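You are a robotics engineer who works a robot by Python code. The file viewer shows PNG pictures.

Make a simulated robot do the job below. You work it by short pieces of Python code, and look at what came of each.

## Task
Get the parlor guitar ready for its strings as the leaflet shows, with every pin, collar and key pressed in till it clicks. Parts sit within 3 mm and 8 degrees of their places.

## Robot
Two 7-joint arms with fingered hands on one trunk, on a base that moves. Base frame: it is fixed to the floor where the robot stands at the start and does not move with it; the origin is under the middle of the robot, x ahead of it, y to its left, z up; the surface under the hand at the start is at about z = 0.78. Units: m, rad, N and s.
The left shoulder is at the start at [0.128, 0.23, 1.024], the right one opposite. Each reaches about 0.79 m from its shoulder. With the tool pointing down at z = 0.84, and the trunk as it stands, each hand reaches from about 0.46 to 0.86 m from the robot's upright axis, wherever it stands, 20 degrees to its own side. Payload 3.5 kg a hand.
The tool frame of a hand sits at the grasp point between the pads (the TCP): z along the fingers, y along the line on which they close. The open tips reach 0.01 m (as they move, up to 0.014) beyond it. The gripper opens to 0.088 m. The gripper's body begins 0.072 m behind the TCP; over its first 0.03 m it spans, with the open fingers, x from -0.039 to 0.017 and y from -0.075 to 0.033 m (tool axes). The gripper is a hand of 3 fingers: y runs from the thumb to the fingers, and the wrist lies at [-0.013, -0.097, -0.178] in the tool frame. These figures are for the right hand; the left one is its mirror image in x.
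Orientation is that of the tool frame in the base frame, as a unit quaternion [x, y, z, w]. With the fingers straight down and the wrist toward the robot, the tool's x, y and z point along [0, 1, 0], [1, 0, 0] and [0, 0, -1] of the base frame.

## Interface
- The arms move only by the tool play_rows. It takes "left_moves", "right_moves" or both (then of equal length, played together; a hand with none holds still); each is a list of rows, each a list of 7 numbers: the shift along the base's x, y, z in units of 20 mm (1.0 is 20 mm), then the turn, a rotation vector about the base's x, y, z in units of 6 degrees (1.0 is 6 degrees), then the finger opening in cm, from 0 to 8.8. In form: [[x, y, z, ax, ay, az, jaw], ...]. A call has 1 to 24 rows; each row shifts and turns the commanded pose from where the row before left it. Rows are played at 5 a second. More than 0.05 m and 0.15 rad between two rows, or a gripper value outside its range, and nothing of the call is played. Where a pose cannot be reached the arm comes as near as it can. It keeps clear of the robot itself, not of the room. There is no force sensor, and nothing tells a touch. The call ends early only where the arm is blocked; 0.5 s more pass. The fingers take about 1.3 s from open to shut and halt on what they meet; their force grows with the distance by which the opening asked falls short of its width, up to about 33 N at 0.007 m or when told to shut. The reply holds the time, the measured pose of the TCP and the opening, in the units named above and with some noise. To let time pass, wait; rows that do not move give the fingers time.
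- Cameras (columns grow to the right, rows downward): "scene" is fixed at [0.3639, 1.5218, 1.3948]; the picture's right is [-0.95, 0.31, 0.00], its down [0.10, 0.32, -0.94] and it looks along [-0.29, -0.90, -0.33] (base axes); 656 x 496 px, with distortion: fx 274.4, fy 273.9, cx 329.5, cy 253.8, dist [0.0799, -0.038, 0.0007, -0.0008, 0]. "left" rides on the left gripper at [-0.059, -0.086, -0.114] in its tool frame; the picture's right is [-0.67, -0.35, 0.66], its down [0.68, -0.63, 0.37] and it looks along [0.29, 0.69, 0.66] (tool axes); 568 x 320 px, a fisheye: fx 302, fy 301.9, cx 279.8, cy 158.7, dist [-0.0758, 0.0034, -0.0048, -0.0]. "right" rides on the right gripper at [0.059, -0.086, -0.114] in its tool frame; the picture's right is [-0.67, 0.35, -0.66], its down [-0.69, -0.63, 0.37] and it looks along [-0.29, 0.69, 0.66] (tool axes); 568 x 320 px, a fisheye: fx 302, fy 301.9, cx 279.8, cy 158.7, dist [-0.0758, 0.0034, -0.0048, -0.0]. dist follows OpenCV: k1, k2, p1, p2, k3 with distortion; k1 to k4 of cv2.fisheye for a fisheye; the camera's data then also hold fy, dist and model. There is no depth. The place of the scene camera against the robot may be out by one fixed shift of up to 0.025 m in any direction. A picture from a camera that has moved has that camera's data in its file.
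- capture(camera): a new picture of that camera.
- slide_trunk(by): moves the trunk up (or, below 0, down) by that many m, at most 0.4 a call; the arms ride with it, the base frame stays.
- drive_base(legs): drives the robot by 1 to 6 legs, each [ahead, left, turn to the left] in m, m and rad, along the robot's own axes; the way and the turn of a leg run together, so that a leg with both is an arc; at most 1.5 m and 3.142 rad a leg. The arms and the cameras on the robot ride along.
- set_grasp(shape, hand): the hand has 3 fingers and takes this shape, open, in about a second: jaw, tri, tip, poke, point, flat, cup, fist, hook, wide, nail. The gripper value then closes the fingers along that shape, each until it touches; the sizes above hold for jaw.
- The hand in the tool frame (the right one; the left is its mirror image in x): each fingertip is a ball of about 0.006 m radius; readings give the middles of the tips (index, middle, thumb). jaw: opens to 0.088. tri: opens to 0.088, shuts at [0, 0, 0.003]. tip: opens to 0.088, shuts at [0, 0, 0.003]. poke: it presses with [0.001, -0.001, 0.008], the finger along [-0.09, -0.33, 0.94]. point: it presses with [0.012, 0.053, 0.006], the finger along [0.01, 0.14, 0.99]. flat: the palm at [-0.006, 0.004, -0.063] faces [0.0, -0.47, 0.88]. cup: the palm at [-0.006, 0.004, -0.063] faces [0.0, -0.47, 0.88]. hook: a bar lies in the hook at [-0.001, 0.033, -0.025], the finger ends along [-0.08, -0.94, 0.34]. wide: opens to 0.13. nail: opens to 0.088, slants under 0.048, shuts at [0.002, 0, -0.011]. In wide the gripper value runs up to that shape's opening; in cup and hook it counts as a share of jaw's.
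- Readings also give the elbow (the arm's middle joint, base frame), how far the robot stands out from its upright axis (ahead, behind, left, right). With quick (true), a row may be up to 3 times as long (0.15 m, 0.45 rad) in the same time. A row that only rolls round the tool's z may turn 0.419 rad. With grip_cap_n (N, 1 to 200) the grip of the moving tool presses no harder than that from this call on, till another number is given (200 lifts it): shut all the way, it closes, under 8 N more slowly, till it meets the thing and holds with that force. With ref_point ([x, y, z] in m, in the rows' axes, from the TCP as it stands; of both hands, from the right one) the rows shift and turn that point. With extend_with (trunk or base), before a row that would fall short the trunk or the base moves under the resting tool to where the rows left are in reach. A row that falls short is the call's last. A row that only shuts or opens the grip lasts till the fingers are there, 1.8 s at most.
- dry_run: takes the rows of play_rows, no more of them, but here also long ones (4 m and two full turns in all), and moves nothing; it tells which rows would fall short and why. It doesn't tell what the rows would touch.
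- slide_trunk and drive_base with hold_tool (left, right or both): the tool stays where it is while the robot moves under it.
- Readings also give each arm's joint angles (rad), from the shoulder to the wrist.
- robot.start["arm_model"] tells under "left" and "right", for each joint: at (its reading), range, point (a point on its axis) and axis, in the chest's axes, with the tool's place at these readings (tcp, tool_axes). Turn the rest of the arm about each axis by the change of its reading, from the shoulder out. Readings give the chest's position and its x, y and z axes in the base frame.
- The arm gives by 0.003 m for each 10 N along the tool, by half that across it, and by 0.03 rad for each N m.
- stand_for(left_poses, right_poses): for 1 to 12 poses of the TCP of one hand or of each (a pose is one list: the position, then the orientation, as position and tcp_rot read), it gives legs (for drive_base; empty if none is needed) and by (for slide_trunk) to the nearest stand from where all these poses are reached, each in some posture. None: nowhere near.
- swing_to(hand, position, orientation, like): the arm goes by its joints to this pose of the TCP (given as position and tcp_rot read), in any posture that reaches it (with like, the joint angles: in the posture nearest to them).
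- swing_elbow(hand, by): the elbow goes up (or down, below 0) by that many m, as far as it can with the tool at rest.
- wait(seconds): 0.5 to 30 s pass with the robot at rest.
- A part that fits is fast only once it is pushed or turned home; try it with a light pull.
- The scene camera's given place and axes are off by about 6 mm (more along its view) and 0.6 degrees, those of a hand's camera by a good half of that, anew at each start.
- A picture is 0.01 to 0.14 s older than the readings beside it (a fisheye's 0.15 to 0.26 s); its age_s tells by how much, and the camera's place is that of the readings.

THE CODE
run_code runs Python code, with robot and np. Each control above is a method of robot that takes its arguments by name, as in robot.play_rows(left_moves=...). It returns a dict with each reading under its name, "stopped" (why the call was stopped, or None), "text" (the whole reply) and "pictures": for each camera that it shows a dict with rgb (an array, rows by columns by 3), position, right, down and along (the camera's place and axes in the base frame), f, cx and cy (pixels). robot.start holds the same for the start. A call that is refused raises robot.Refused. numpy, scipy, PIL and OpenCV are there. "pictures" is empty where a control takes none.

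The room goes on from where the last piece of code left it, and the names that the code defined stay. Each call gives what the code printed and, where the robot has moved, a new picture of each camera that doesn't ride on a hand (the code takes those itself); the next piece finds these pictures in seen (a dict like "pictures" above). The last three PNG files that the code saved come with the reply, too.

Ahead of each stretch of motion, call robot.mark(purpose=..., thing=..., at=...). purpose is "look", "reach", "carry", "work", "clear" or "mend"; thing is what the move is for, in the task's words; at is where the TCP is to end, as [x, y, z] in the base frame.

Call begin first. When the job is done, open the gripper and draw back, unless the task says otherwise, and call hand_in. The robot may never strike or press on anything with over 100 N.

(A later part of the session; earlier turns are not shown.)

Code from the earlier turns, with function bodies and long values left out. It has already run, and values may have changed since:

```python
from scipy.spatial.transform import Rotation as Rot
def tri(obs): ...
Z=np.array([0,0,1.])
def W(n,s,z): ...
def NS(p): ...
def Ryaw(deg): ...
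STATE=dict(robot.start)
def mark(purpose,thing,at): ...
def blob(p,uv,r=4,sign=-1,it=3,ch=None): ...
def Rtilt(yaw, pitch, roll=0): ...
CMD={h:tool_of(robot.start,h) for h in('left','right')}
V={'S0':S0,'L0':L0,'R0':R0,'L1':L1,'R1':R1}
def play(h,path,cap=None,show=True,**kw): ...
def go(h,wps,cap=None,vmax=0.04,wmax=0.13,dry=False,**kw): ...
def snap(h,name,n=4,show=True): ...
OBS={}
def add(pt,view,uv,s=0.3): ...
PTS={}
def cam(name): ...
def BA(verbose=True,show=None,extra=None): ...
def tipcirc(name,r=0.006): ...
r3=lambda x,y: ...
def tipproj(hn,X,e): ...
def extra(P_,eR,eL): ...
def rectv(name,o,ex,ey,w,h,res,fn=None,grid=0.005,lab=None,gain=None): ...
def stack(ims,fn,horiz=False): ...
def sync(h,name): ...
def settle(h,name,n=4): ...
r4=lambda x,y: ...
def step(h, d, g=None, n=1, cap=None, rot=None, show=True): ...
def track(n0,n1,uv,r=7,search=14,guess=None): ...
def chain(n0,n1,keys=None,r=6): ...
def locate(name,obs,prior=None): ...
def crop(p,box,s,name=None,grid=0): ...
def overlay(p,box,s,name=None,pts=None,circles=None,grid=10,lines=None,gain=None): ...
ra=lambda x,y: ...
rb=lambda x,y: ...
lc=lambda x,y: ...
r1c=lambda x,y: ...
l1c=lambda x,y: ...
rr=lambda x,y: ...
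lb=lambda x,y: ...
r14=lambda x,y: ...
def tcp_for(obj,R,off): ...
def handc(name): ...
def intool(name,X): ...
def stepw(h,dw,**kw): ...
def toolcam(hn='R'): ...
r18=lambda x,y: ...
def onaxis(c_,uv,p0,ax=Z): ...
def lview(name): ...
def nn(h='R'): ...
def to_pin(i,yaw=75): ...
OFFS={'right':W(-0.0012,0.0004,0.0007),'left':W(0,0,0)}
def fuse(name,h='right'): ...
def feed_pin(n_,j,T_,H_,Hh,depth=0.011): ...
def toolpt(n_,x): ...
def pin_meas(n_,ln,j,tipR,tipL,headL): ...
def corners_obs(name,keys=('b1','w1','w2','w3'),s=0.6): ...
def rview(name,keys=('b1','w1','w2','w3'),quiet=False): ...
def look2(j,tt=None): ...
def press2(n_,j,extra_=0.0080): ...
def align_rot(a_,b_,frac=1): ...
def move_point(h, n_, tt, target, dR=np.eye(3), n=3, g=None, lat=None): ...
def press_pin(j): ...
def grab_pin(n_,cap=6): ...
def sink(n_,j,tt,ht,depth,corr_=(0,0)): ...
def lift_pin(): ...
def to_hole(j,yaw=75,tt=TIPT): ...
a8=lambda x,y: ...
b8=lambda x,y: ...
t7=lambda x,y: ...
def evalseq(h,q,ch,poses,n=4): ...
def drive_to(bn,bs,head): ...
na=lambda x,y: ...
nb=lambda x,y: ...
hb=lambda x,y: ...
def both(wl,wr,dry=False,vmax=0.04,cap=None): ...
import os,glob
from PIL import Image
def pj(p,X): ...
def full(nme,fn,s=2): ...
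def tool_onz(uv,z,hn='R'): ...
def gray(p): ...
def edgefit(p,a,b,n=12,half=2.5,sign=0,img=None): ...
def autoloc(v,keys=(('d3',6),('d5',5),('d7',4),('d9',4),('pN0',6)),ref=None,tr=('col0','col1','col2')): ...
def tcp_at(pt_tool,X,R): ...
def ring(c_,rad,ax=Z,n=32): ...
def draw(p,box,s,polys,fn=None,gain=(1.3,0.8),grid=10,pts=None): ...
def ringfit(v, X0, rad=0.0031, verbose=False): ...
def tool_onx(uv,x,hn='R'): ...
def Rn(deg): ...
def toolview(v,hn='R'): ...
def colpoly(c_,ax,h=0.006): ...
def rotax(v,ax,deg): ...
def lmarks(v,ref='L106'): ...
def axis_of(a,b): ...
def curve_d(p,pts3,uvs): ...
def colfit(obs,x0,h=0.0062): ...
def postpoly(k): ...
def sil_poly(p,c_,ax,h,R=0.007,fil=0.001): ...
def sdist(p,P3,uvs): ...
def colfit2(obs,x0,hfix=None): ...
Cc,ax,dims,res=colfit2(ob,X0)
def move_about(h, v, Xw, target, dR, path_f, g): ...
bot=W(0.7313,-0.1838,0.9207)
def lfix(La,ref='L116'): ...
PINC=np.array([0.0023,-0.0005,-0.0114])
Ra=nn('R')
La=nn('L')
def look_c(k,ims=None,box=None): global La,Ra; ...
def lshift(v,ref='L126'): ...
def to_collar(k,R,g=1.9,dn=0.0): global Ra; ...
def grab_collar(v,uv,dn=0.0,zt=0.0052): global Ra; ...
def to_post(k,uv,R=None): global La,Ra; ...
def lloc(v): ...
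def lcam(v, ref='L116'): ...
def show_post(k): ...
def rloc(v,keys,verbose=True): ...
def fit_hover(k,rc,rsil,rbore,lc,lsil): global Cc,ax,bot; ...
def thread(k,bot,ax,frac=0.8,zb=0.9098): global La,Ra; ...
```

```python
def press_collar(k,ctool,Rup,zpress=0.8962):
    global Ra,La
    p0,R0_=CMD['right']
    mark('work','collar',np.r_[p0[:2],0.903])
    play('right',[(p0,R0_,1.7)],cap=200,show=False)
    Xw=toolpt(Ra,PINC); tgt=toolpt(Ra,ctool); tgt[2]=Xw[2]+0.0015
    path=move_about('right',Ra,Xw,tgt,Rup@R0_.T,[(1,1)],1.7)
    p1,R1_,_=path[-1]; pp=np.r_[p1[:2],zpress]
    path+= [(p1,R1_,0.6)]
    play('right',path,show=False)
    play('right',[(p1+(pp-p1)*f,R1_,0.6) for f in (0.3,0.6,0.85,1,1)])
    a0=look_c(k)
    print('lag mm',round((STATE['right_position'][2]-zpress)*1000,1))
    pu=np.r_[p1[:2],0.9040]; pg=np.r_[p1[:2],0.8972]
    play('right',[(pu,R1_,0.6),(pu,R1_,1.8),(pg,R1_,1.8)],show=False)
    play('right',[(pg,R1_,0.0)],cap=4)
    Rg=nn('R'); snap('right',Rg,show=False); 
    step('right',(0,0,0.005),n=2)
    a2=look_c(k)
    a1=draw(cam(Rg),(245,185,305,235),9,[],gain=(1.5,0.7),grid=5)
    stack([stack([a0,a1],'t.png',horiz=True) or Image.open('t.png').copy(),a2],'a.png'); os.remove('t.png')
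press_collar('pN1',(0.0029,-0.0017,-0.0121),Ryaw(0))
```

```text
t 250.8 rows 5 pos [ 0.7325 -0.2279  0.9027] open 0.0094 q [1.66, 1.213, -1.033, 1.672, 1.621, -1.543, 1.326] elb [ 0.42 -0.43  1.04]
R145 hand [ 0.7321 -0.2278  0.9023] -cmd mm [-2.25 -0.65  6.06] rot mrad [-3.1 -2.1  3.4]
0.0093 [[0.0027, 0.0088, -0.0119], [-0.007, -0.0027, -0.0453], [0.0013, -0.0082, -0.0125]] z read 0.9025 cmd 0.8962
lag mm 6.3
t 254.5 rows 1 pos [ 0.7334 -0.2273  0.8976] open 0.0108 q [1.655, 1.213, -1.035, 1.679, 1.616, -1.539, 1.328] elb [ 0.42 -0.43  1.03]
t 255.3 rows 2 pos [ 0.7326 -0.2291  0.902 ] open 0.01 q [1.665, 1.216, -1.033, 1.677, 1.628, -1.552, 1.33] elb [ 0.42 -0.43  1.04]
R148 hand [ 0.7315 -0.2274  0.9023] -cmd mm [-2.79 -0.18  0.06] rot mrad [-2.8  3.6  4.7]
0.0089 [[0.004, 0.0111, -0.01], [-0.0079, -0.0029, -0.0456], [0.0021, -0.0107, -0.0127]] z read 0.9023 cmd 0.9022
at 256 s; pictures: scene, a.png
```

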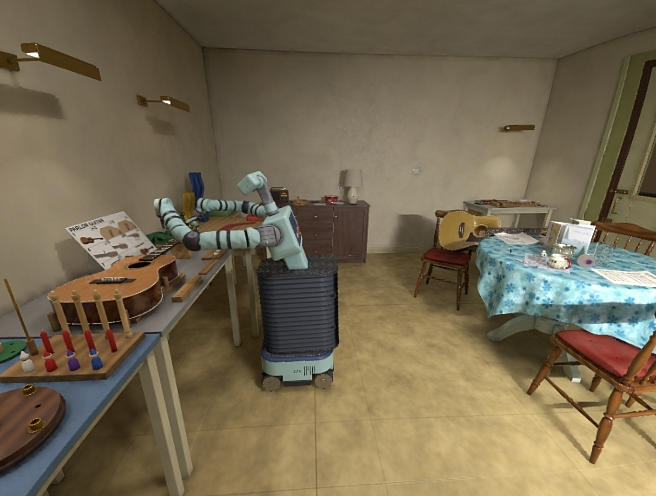

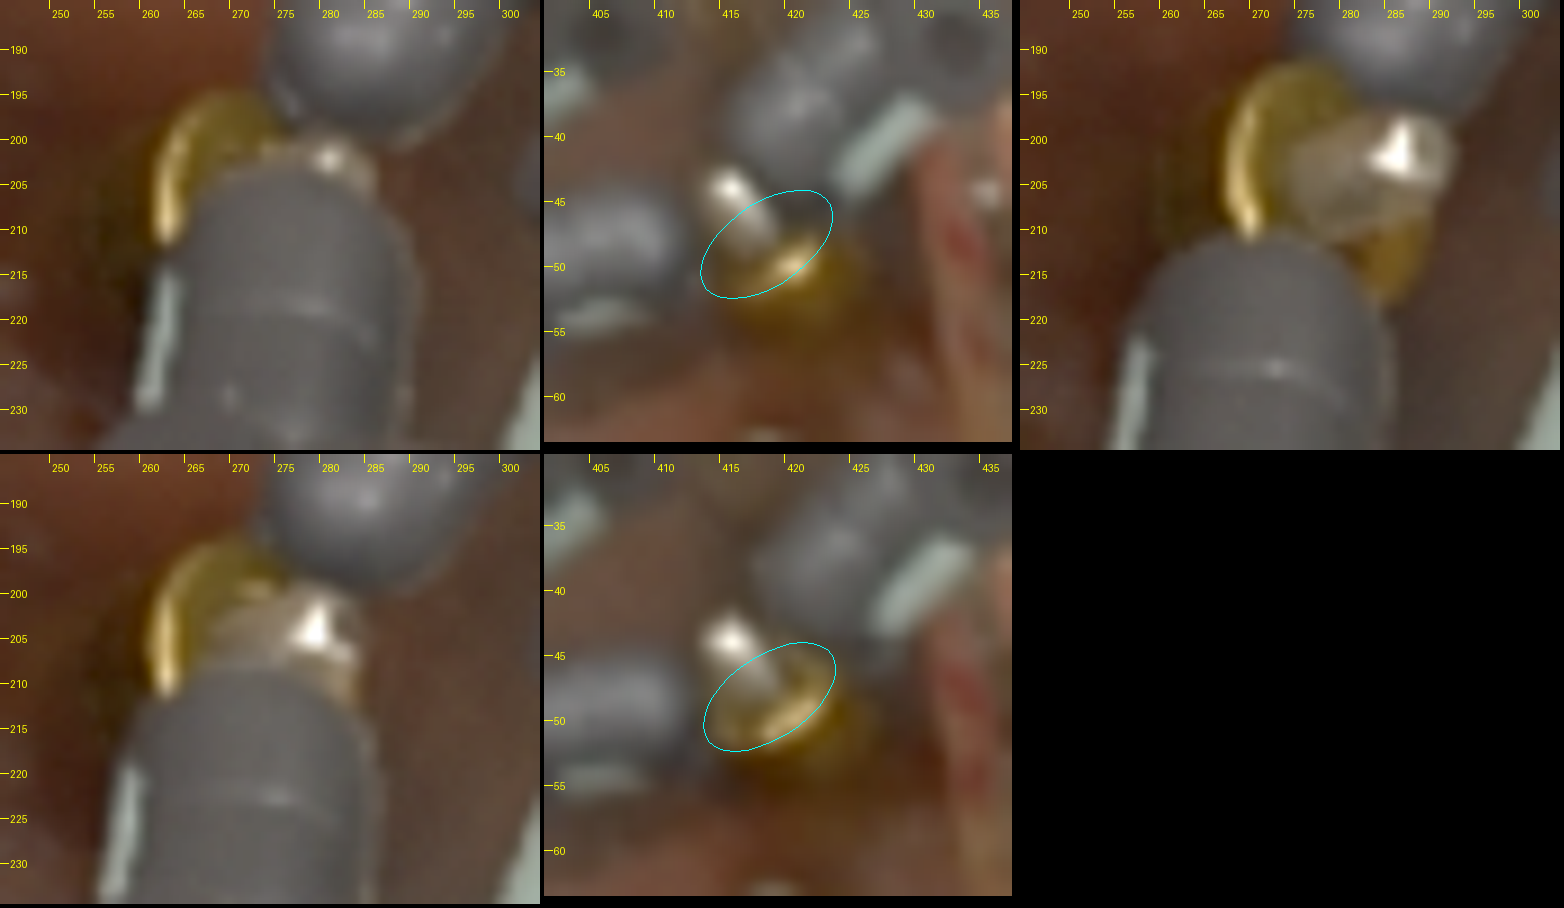

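```python
OFFS['right']=W(-0.0021,-0.0003,-0.0004)
to_collar('col2',Ryaw(5),1.9)
```

```text
t 258.8 rows 7 pos [ 0.567  -0.1752  0.827 ] open 0.0185 q [1.532, 1.37, -1.133, 2.391, 1.442, -1.614, 1.866] elb [ 0.39 -0.47  1.03]
R150 hand [ 0.5665 -0.1745  0.8265] -cmd mm [-3.39 -1.21 -1.06] rot mrad [-4.8  0.9  1.1]
pred [239.5136 218.5407] 0.0185 [[0.0023, 0.0155, -0.0102], [-0.0089, -0.0042, -0.0404], [0.0017, -0.0162, -0.0122]]
at 259 s; pictures: scene, a.png, b.png
```

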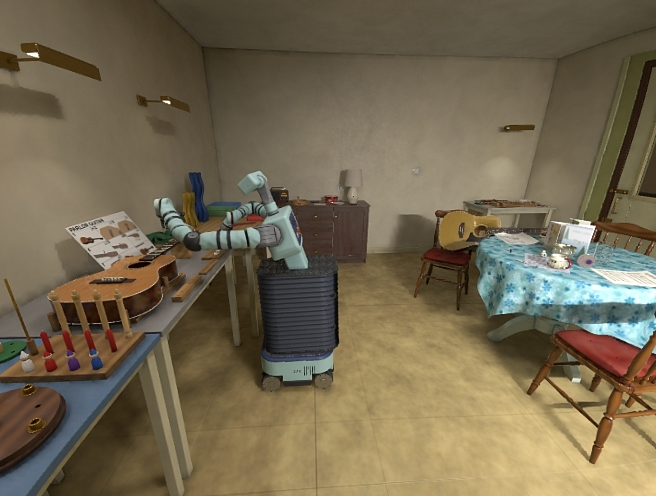

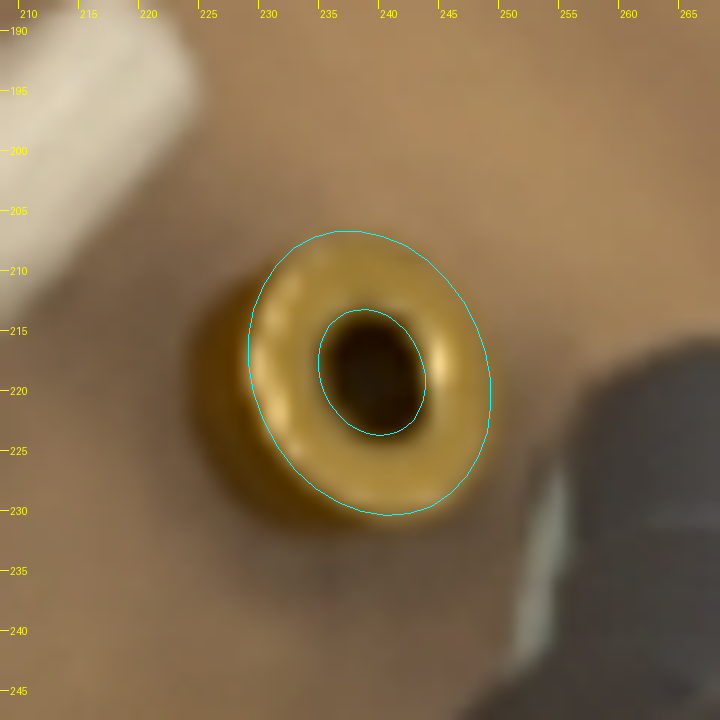

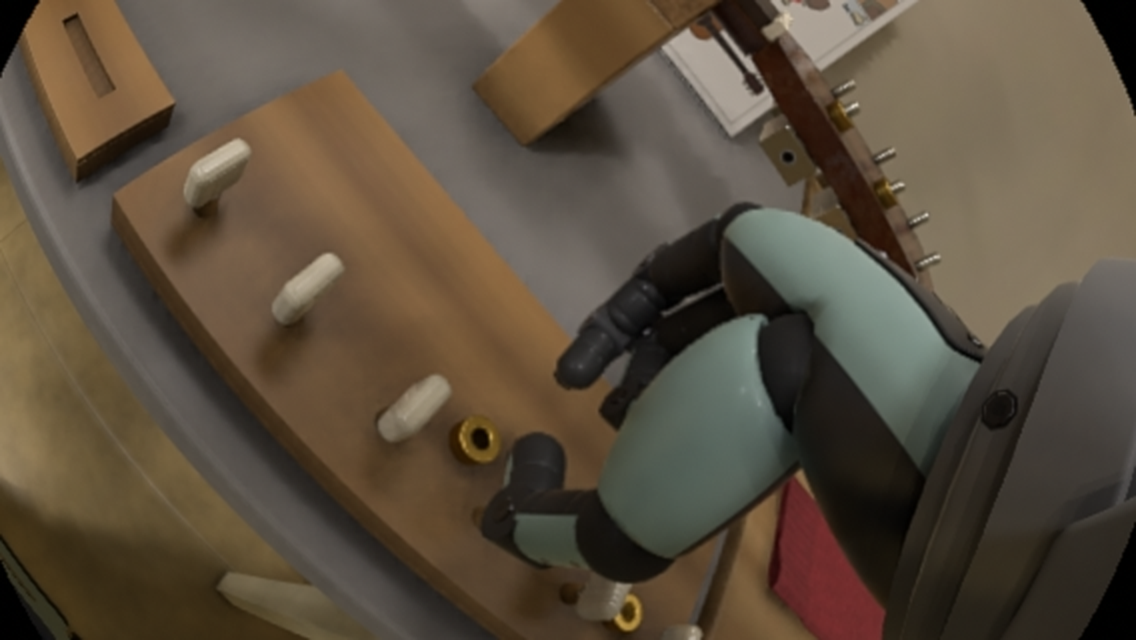

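```python
add('col2',Ra,(239.7,218.8),0.4); add('tN0',Ra,blob(V[Ra],pj(cam(Ra),PTS['tN0']),4,-1),0.4)
grab_collar(Ra,(239.7,218.8),dn=0.0002,zt=0.0052)
```

```text
tcp [ 0.567  -0.1739  0.8268] true-cmd [-2.9 -0.7 -0.7] collar [ 0.5672 -0.1717  0.8038]
t 260.3 rows 4 pos [ 0.5678 -0.1734  0.7923] open 0.0185 q [1.445, 1.328, -1.164, 2.375, 1.307, -1.583, 1.878] elb [ 0.39 -0.47  1.01]
t 261.4 rows 1 pos [ 0.5681 -0.1742  0.7922] open 0.0105 q [1.443, 1.33, -1.164, 2.375, 1.306, -1.581, 1.876] elb [ 0.39 -0.46  1.01]
0.0105 [[0.003, 0.0086, -0.0103], [-0.0074, -0.0032, -0.0431], [0.0014, -0.0126, -0.0116]]
t 262.5 rows 3 pos [ 0.5689 -0.1749  0.8175] open 0.0098 q [1.503, 1.356, -1.136, 2.384, 1.403, -1.606, 1.868] elb [ 0.39 -0.47  1.02]
R151 hand [ 0.569  -0.1748  0.8167] -cmd mm [-2.01 -1.61  0.64] rot mrad [-4.5 -0.2  2.1]
0.0098 [[0.003, 0.0092, -0.0115], [-0.008, -0.0033, -0.0464], [0.002, -0.0116, -0.0126]]
at 263 s; pictures: scene, a.png, b.png
```

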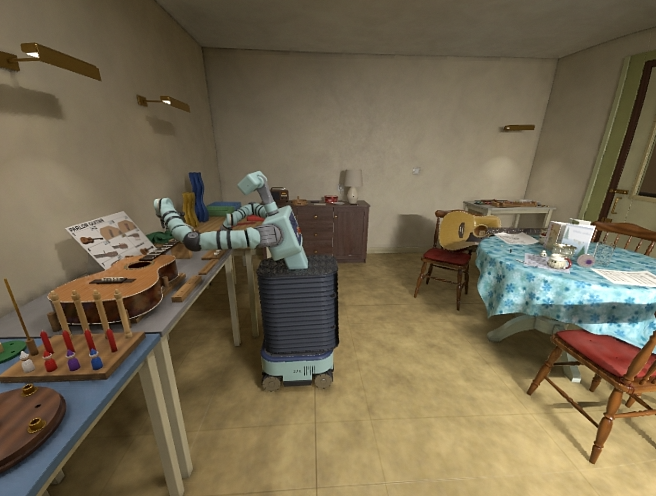

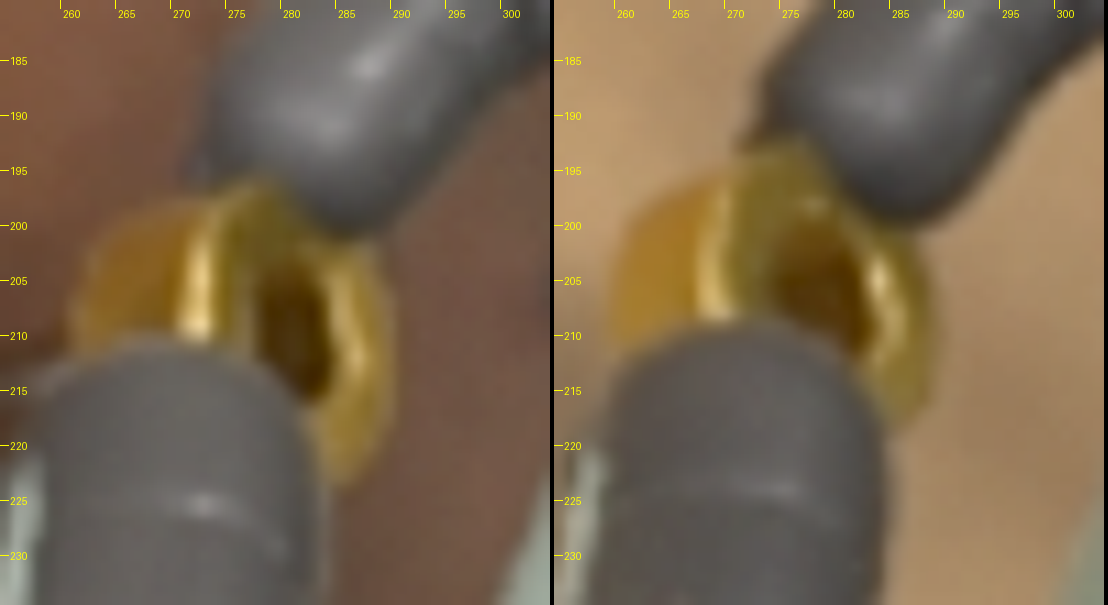

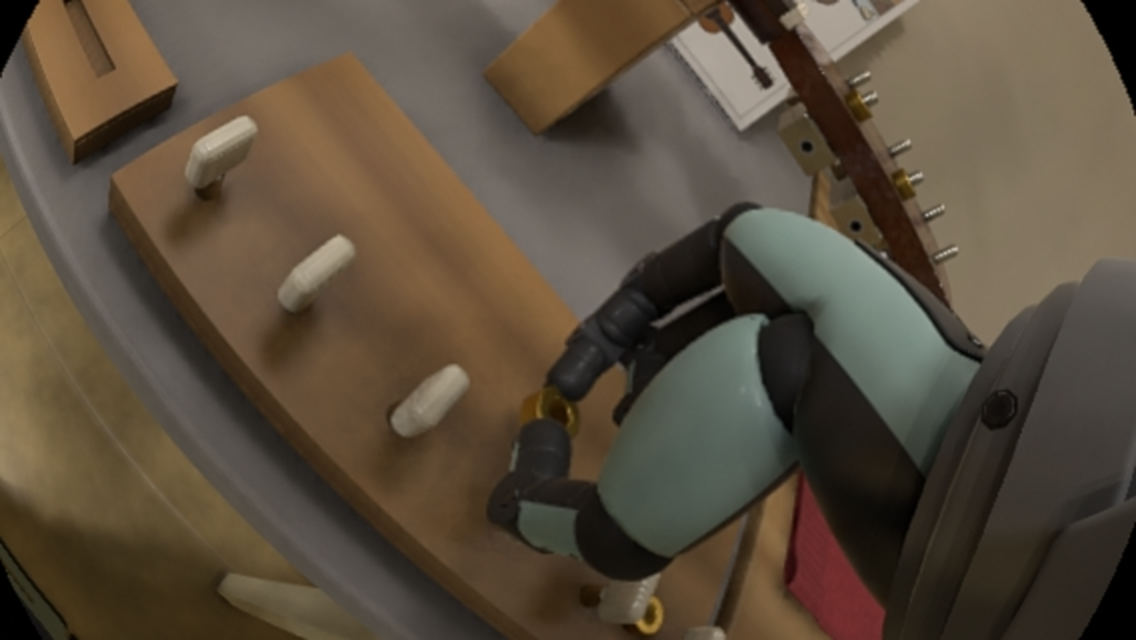

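```python
to_post('pN2',(279,205.5),Rtilt(5,4))
```

```text
CT [  2.1  -0.6 -11.5]
t 265.6 rows 10 pos [ 0.7339 -0.2689  0.9173] open 0.0097 q [1.597, 1.335, -0.969, 1.689, 1.632, -1.395, 1.096] elb [ 0.4  -0.46  1.04]
R152 hand [ 0.7315 -0.2702  0.9178] -cmd mm [-3.86 -2.45  0.32] rot mrad [-1.5  4.8  4.8]
0.0097 [[0.0029, 0.0085, -0.0113], [-0.008, -0.0033, -0.0464], [0.002, -0.0116, -0.0126]]
L shift [ 0.16 -0.11]
{'pN0': [153.7, 90.3], 'pN1': [205.6, 152.2], 'pN2': [260.0, 211.9], 'pF0': [204.6, 61.9], 'pF1': [246.9, 111.9], 'pF2': [290.8, 162.1], 'tN0': [110.9, 141.7], 'tN1': [156.9, 196.0], 'tN2': [207.3, 247.8], 'g0': [110.4, 37.5], 'g2': [127.6, 30.8], 'g5': [151.4, 21.7], 'd3': [80.2, -34.0]}
at 266 s; pictures: scene, a.png, b.png
```

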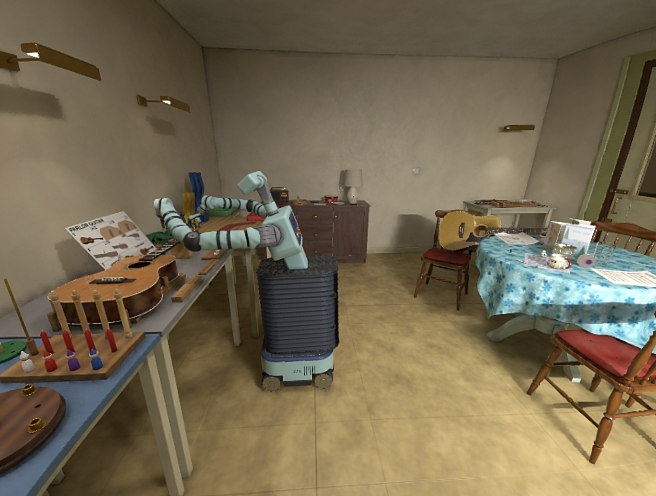

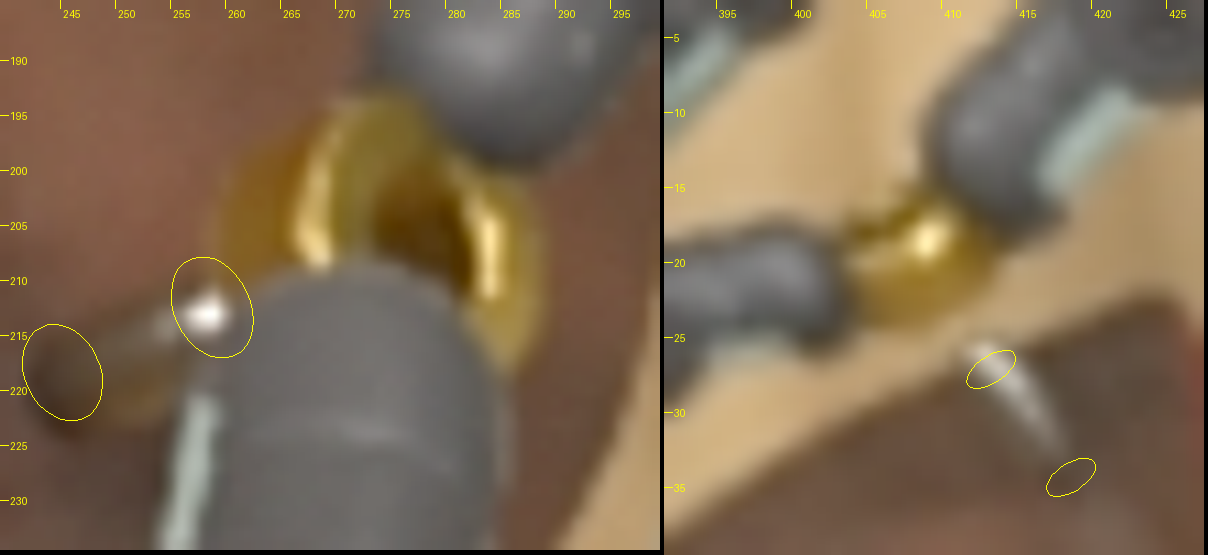

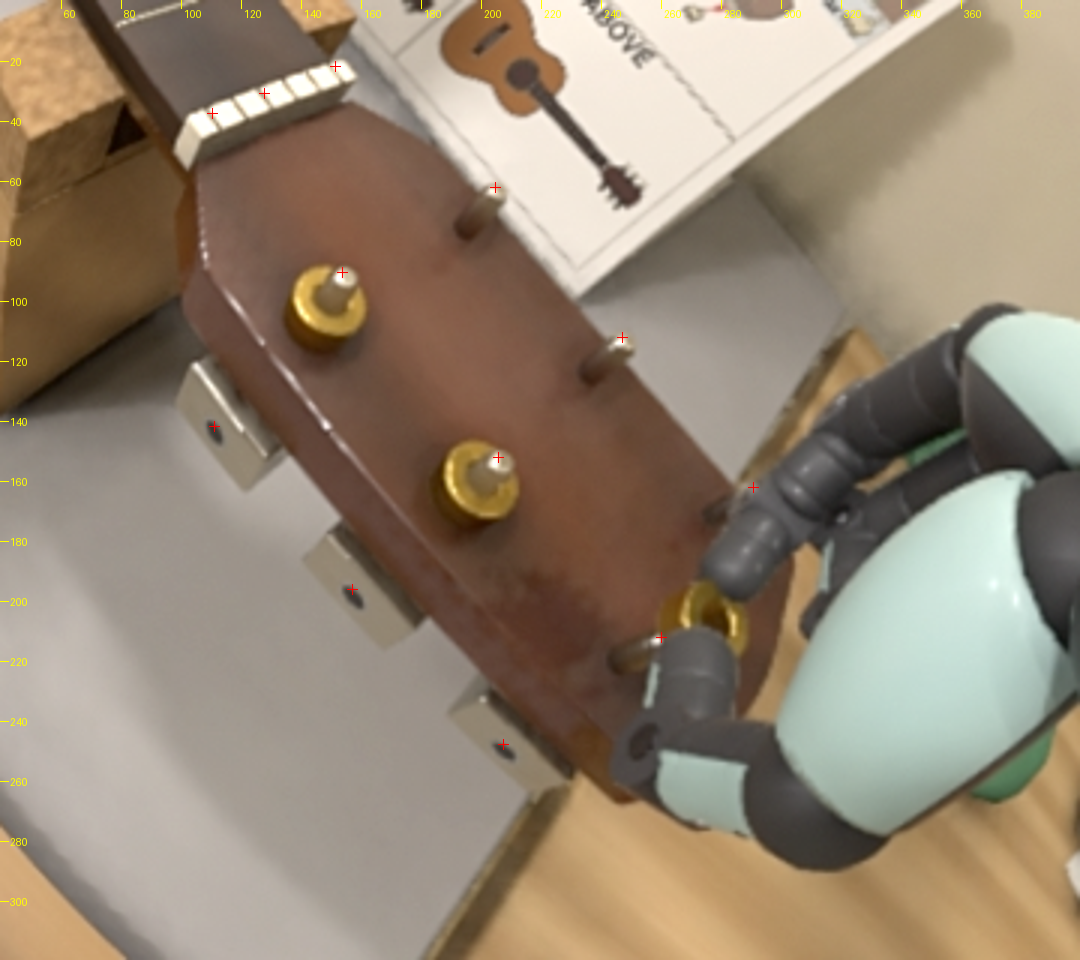

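```python
def rloc(v,keys,verbose=True):
    r=cam(v); o={}
    for k in keys:
        u=pj(r,PTS[k])
        if k[0]=='t': b=np.array(blob(V[v],blob(V[v],u,5,-1),5,-1))
        elif k[0]=='p':
            b=np.array(blob(V[v],blob(V[v],u,4,1),4,1)); up=pj(r,PTS[k]+Z*0.0007)-u; b=b+up
        elif k[0]=='d': b=blob(V[v],u,7,1)
        elif k[0]=='g': continue
        o[k]=np.array(b)
    if verbose: print({k:np.round(o[k]-pj(r,PTS[k]),1).tolist() for k in o})
    for k,uv in o.items(): add(k,v,uv,0.35 if k[0] in 'td' else 0.6)
    BA(verbose=False,show=False,extra=extra)
    tp,tR=handc(v); print('tcp',np.round(NS(tp),4),'true-cmd',np.round(NS(tp-CMD['right'][0])*1000,1))
rloc(Ra,['tN0','tN1','tN2','pN0','pN1','pN2','pF0','pF1'])
fit_hover('pN2',(278,205.7),[(258.7,207),(260,200.5),(264,197),(269,194),(275,192.5),(289,208),(287.7,215),(285.7,219)],[(273.4,204),(282.5,208),(276,199.3),(280.5,212)],(407,17),[(413.8,20),(411.5,22.7),(407,24.7),(404.3,23),(403,17.5),(407,14.8)])
```

```text
{'tN0': [0.2, 1.9], 'tN1': [0.5, 2.7], 'tN2': [0.5, 2.2], 'pN0': [0.4, 1.2], 'pN1': [-0.2, 0.9], 'pN2': [-0.8, 0.8], 'pF0': [-3.0, -4.1], 'pF1': [0.1, 1.1]}
tcp [ 0.7333 -0.2688  0.9175] true-cmd [-2.1 -1.1  0. ]
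top [ 0.7304 -0.2661  0.9299] axis [-0.003 -0.043 -0.999] [6.8 3.1 7.2] maxres 0.7 tool [  2.9  -1.8 -12.5]
bottom [ 0.7304 -0.2664  0.9234] post [ 0.7314 -0.266   0.9151]
at 266 s; pictures: a.png
```

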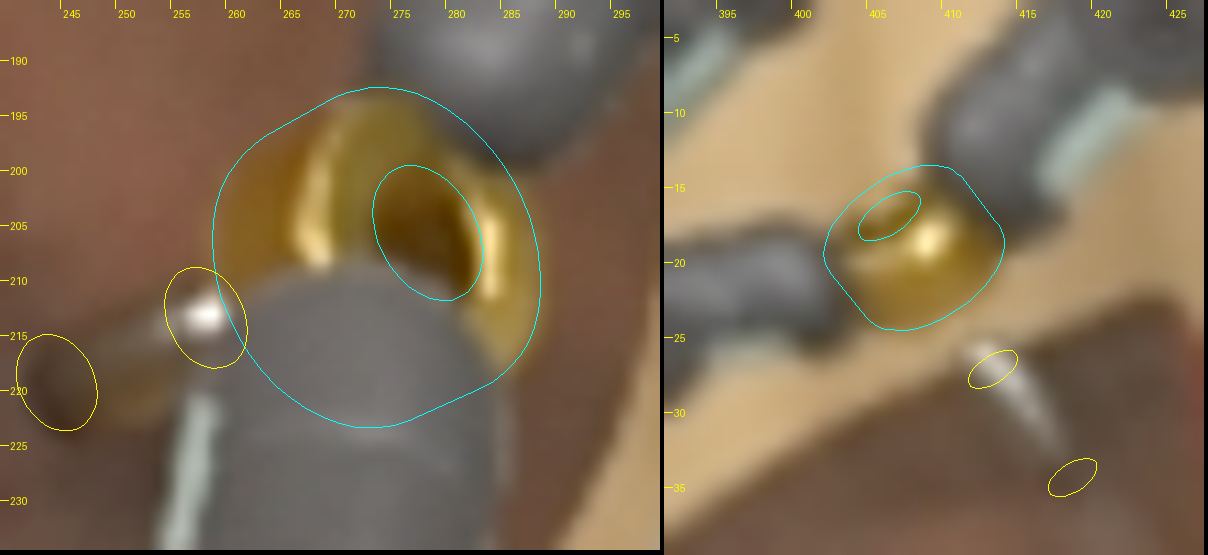

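```python
del OBS['pF0'][Ra]
CTOOL=intool(Ra,Cc)
thread('pN2',bot+W(0.0002,-0.0001,-0.0004),ax,frac=0.5)
```

```text
t 268.2 rows 6 pos [ 0.7347 -0.2677  0.9044] open 0.0095 q [1.56, 1.339, -0.965, 1.702, 1.595, -1.344, 1.098] elb [ 0.39 -0.46  1.03]
R154 hand [ 0.7342 -0.2667  0.9051] -cmd mm [-1.97  0.36  0.86] rot mrad [-5.6 -3.8  7.4]
0.0095 [[0.0029, 0.0085, -0.0113], [-0.008, -0.0033, -0.0464], [0.002, -0.0116, -0.0126]]
at 269 s; pictures: scene, a.png
```

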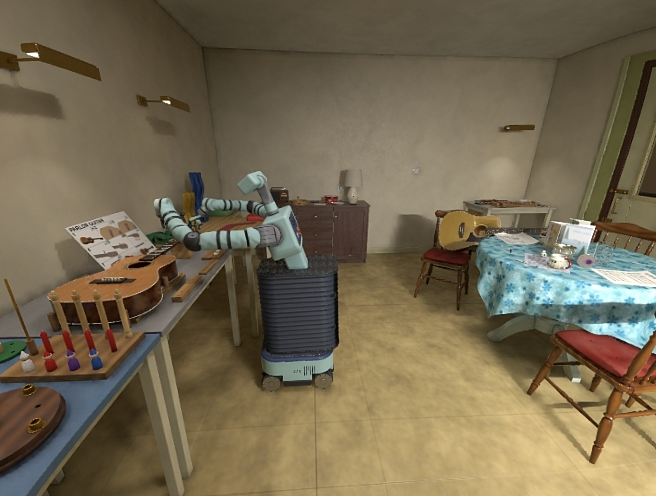

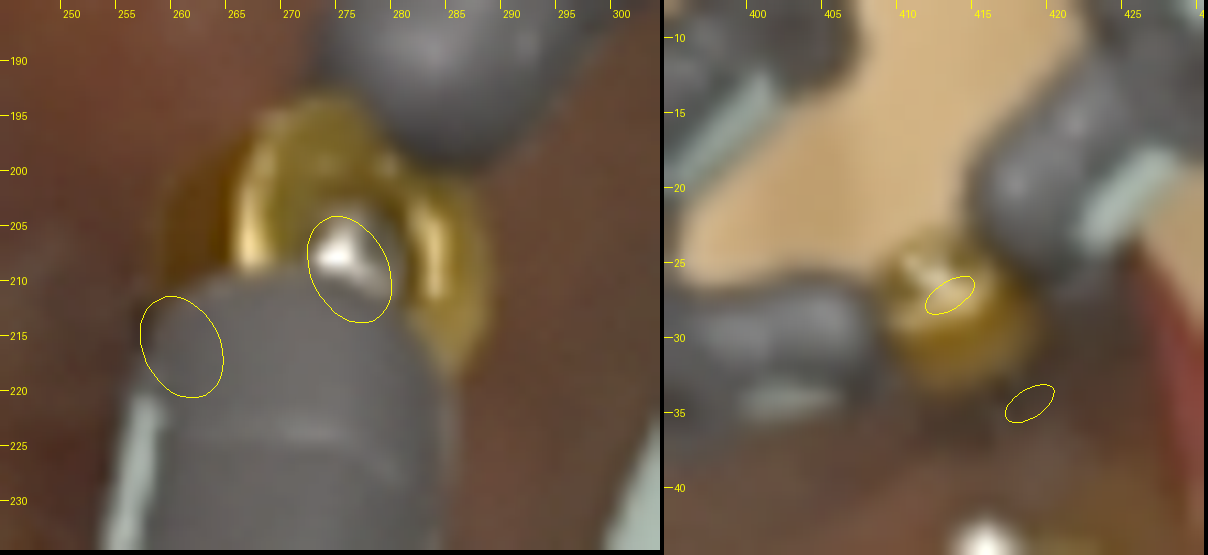

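```python
press_collar('pN2',(0.0022,-0.0020,-0.0120),Ryaw(5),zpress=0.8953)
```

```text
t 273.4 rows 5 pos [ 0.7313 -0.2676  0.9014] open 0.0084 q [1.593, 1.302, -0.988, 1.644, 1.672, -1.428, 1.082] elb [ 0.4  -0.45  1.03]
R156 hand [ 0.7306 -0.2678  0.9012] -cmd mm [-3.18 -0.17  5.9 ] rot mrad [-0.6 -0.7  4. ]
0.0074 [[0.0026, 0.0081, -0.0124], [-0.0074, -0.0027, -0.0453], [0.0016, -0.007, -0.0123]] z read 0.9014 cmd 0.8953
lag mm 6.1
t 276.8 rows 1 pos [ 0.7325 -0.2676  0.8979] open 0.0108 q [1.592, 1.304, -0.988, 1.649, 1.67, -1.428, 1.084] elb [ 0.4  -0.45  1.03]
t 277.7 rows 2 pos [ 0.7331 -0.2675  0.9025] open 0.0079 q [1.6, 1.306, -0.986, 1.646, 1.682, -1.44, 1.084] elb [ 0.4  -0.45  1.04]
R159 hand [ 0.7322 -0.2682  0.9038] -cmd mm [-1.62 -0.52  1.65] rot mrad [-1.4  2.4  5.1]
0.0074 [[0.003, 0.0091, -0.0093], [-0.0068, -0.0019, -0.0461], [0.0019, -0.01, -0.0118]] z read 0.9024 cmd 0.9022
at 283 s; pictures: scene, a.png
```

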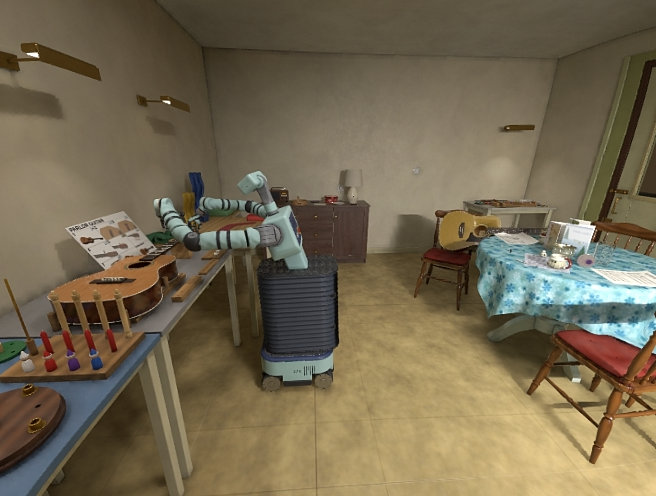

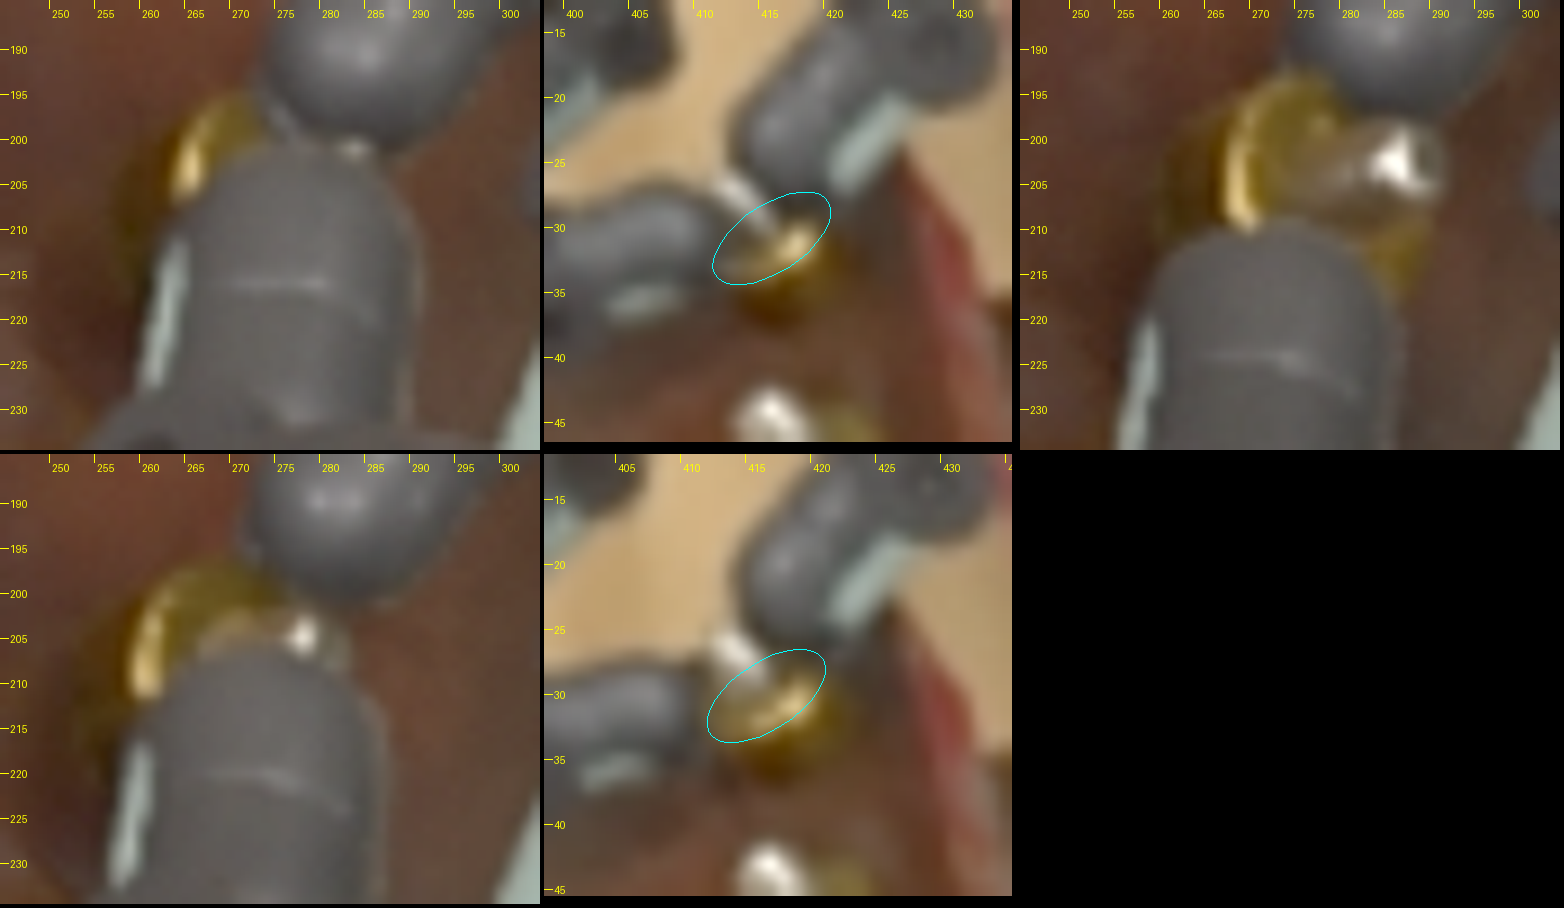

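```python
OFFS['right']=W(-0.0024,-0.0006,-0.0003)
to_collar('col3',Ryaw(-7),1.9)
```

```text
t 285.5 rows 7 pos [ 0.5738 -0.2167  0.8284] open 0.0176 q [1.543, 1.468, -1.161, 2.389, 1.466, -1.653, 2.005] elb [ 0.36 -0.48  1.04]
R161 hand [ 0.5734 -0.2167  0.8298] -cmd mm [-2.94  0.25  2.75] rot mrad [-2.5  2.6  4.4]
pred [238.5394 220.8904] 0.0176 [[0.0021, 0.0152, -0.0091], [-0.0077, -0.0039, -0.0397], [0.0018, -0.0152, -0.0111]]
at 286 s; pictures: scene, a.png, b.png
```

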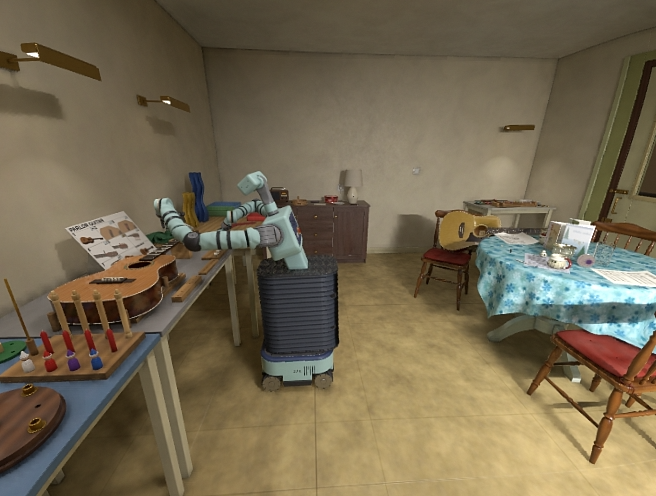

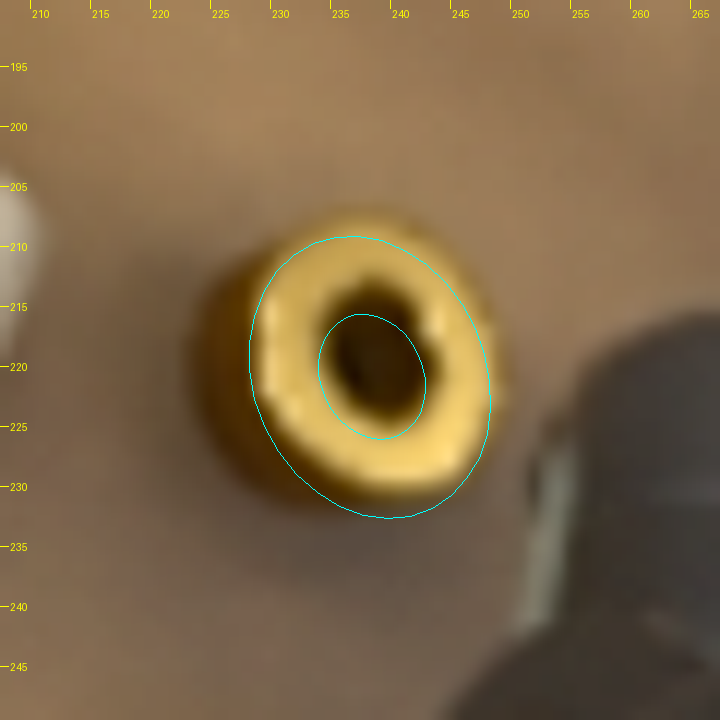

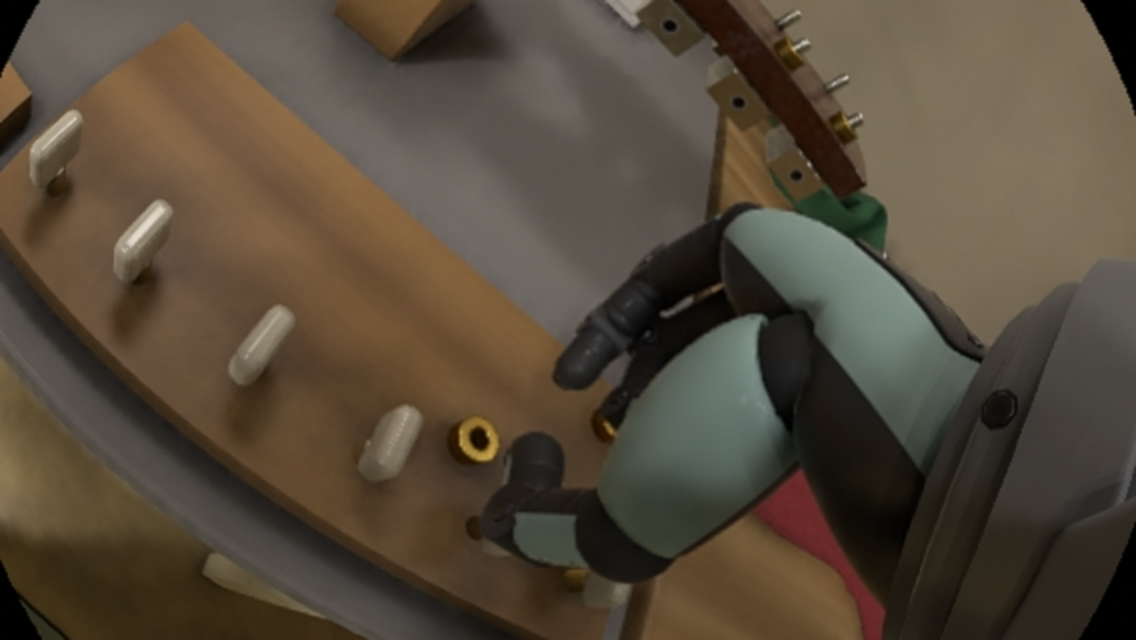

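```python
add('col3',Ra,(239.2,218.6),0.4)
rloc(Ra,['tN0','tN1','tN2'])
grab_collar(Ra,(239.2,218.6),dn=0.0002,zt=0.0052)
```

```text
{'tN0': [-0.2, 0.2], 'tN1': [-0.4, 0.0], 'tN2': [-0.5, -0.2]}
tcp [ 0.5723 -0.2167  0.8292] true-cmd [-4.   0.3  2.1]
tcp [ 0.5723 -0.2167  0.8292] true-cmd [-4.   0.3  2.1] collar [ 0.5741 -0.2152  0.8038]
t 287.2 rows 4 pos [ 0.5757 -0.2176  0.7917] open 0.0183 q [1.449, 1.422, -1.194, 2.365, 1.319, -1.611, 2.018] elb [ 0.37 -0.48  1.02]
t 287.9 rows 1 pos [ 0.5758 -0.2173  0.7918] open 0.0116 q [1.449, 1.422, -1.194, 2.363, 1.321, -1.609, 2.018] elb [ 0.37 -0.48  1.02]
0.0116 [[0.0031, 0.0107, -0.0099], [-0.0077, -0.0039, -0.0397], [0.0017, -0.0126, -0.0111]]
t 289.1 rows 3 pos [ 0.5772 -0.2178  0.8133] open 0.0106 q [1.499, 1.449, -1.168, 2.374, 1.41, -1.635, 2.002] elb [ 0.37 -0.48  1.03]
R162 hand [ 0.576 -0.218  0.815] -cmd mm [-2.47 -0.29  1.71] rot mrad [-1.7  0.6  4.9]
0.0106 [[0.0026, 0.01, -0.0104], [-0.0073, -0.0021, -0.047], [0.002, -0.0117, -0.0116]]
at 290 s; pictures: scene, a.png, b.png
```

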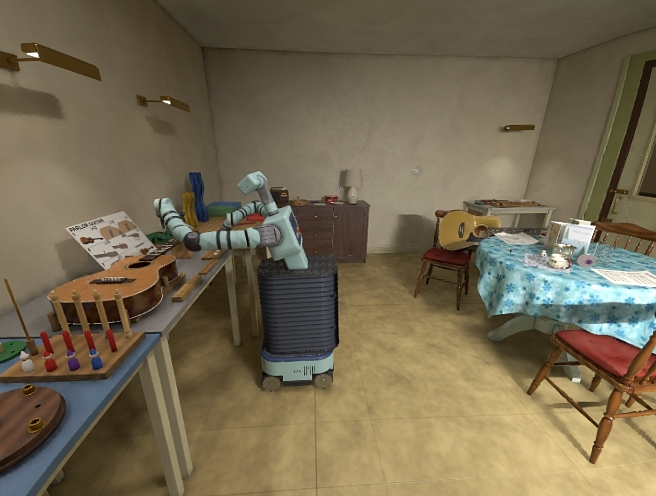

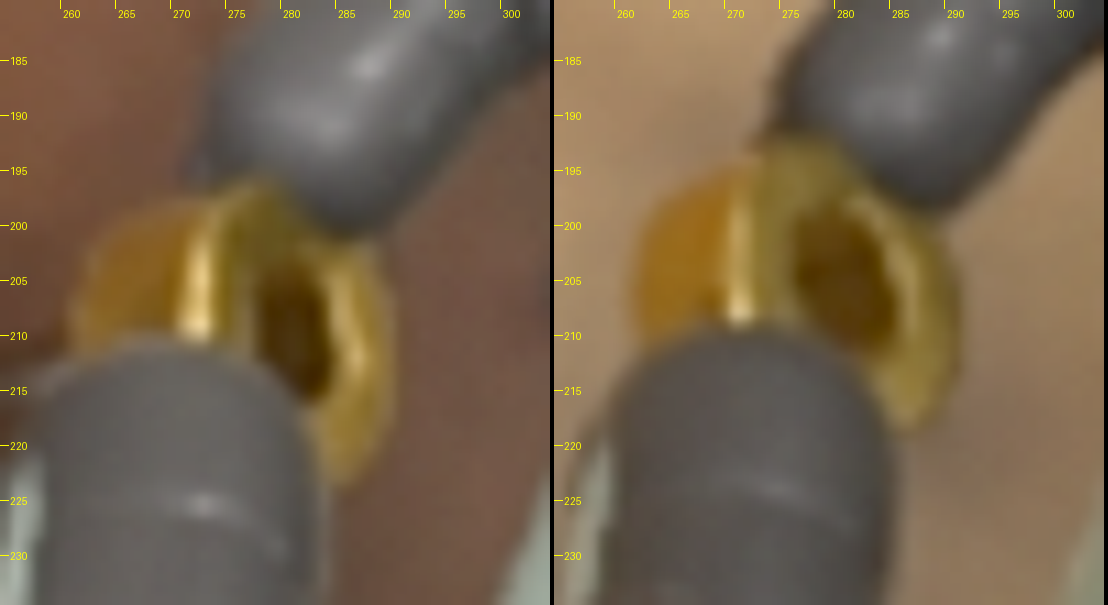

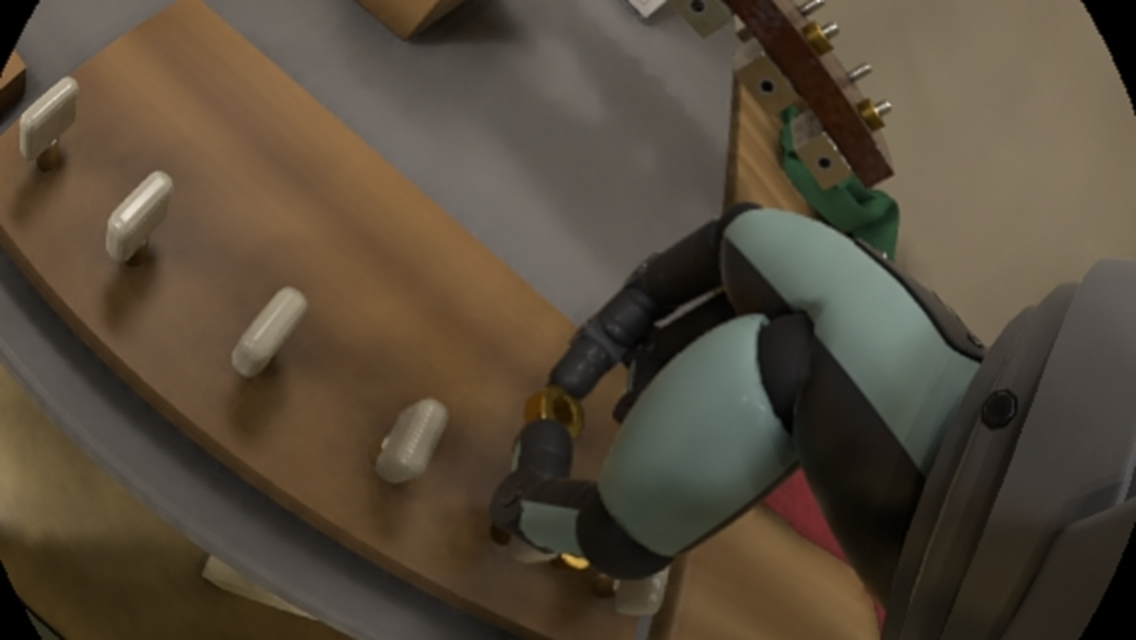

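```python
OFFS['right']=W(-0.0022,-0.0005,0.0002)
to_post('pF0',(281,205.4),Rtilt(18,4))
```

```text
CT [  1.1   0.2 -11.5]
t 292.1 rows 11 pos [ 0.7787 -0.1842  0.9173] open 0.0106 q [1.7, 1.066, -1.0, 1.435, 1.658, -1.353, 0.841] elb [ 0.45 -0.4   1.03]
R163 hand [ 0.7787 -0.1848  0.9184] -cmd mm [-2.58 -0.53  1.52] rot mrad [-5.4  0.6  5.2]
0.0106 [[0.0026, 0.01, -0.0104], [-0.0073, -0.0021, -0.047], [0.002, -0.0117, -0.0116]]
L shift [ 0.84 -0.3 ]
{'pN0': [205.4, 264.8], 'pN1': [258.7, 331.1], 'pN2': [303.0, 376.8], 'pF0': [263.2, 213.6], 'pF1': [303.6, 273.5], 'pF2': [338.3, 319.9], 'tN0': [149.7, 290.7], 'tN1': [199.0, 347.6], 'tN2': [243.7, 388.9], 'g0': [148.9, 175.0], 'g2': [171.0, 163.7], 'g5': [201.0, 147.9], 'd3': [110.2, 37.0]}
at 293 s; pictures: scene, a.png, b.png
```

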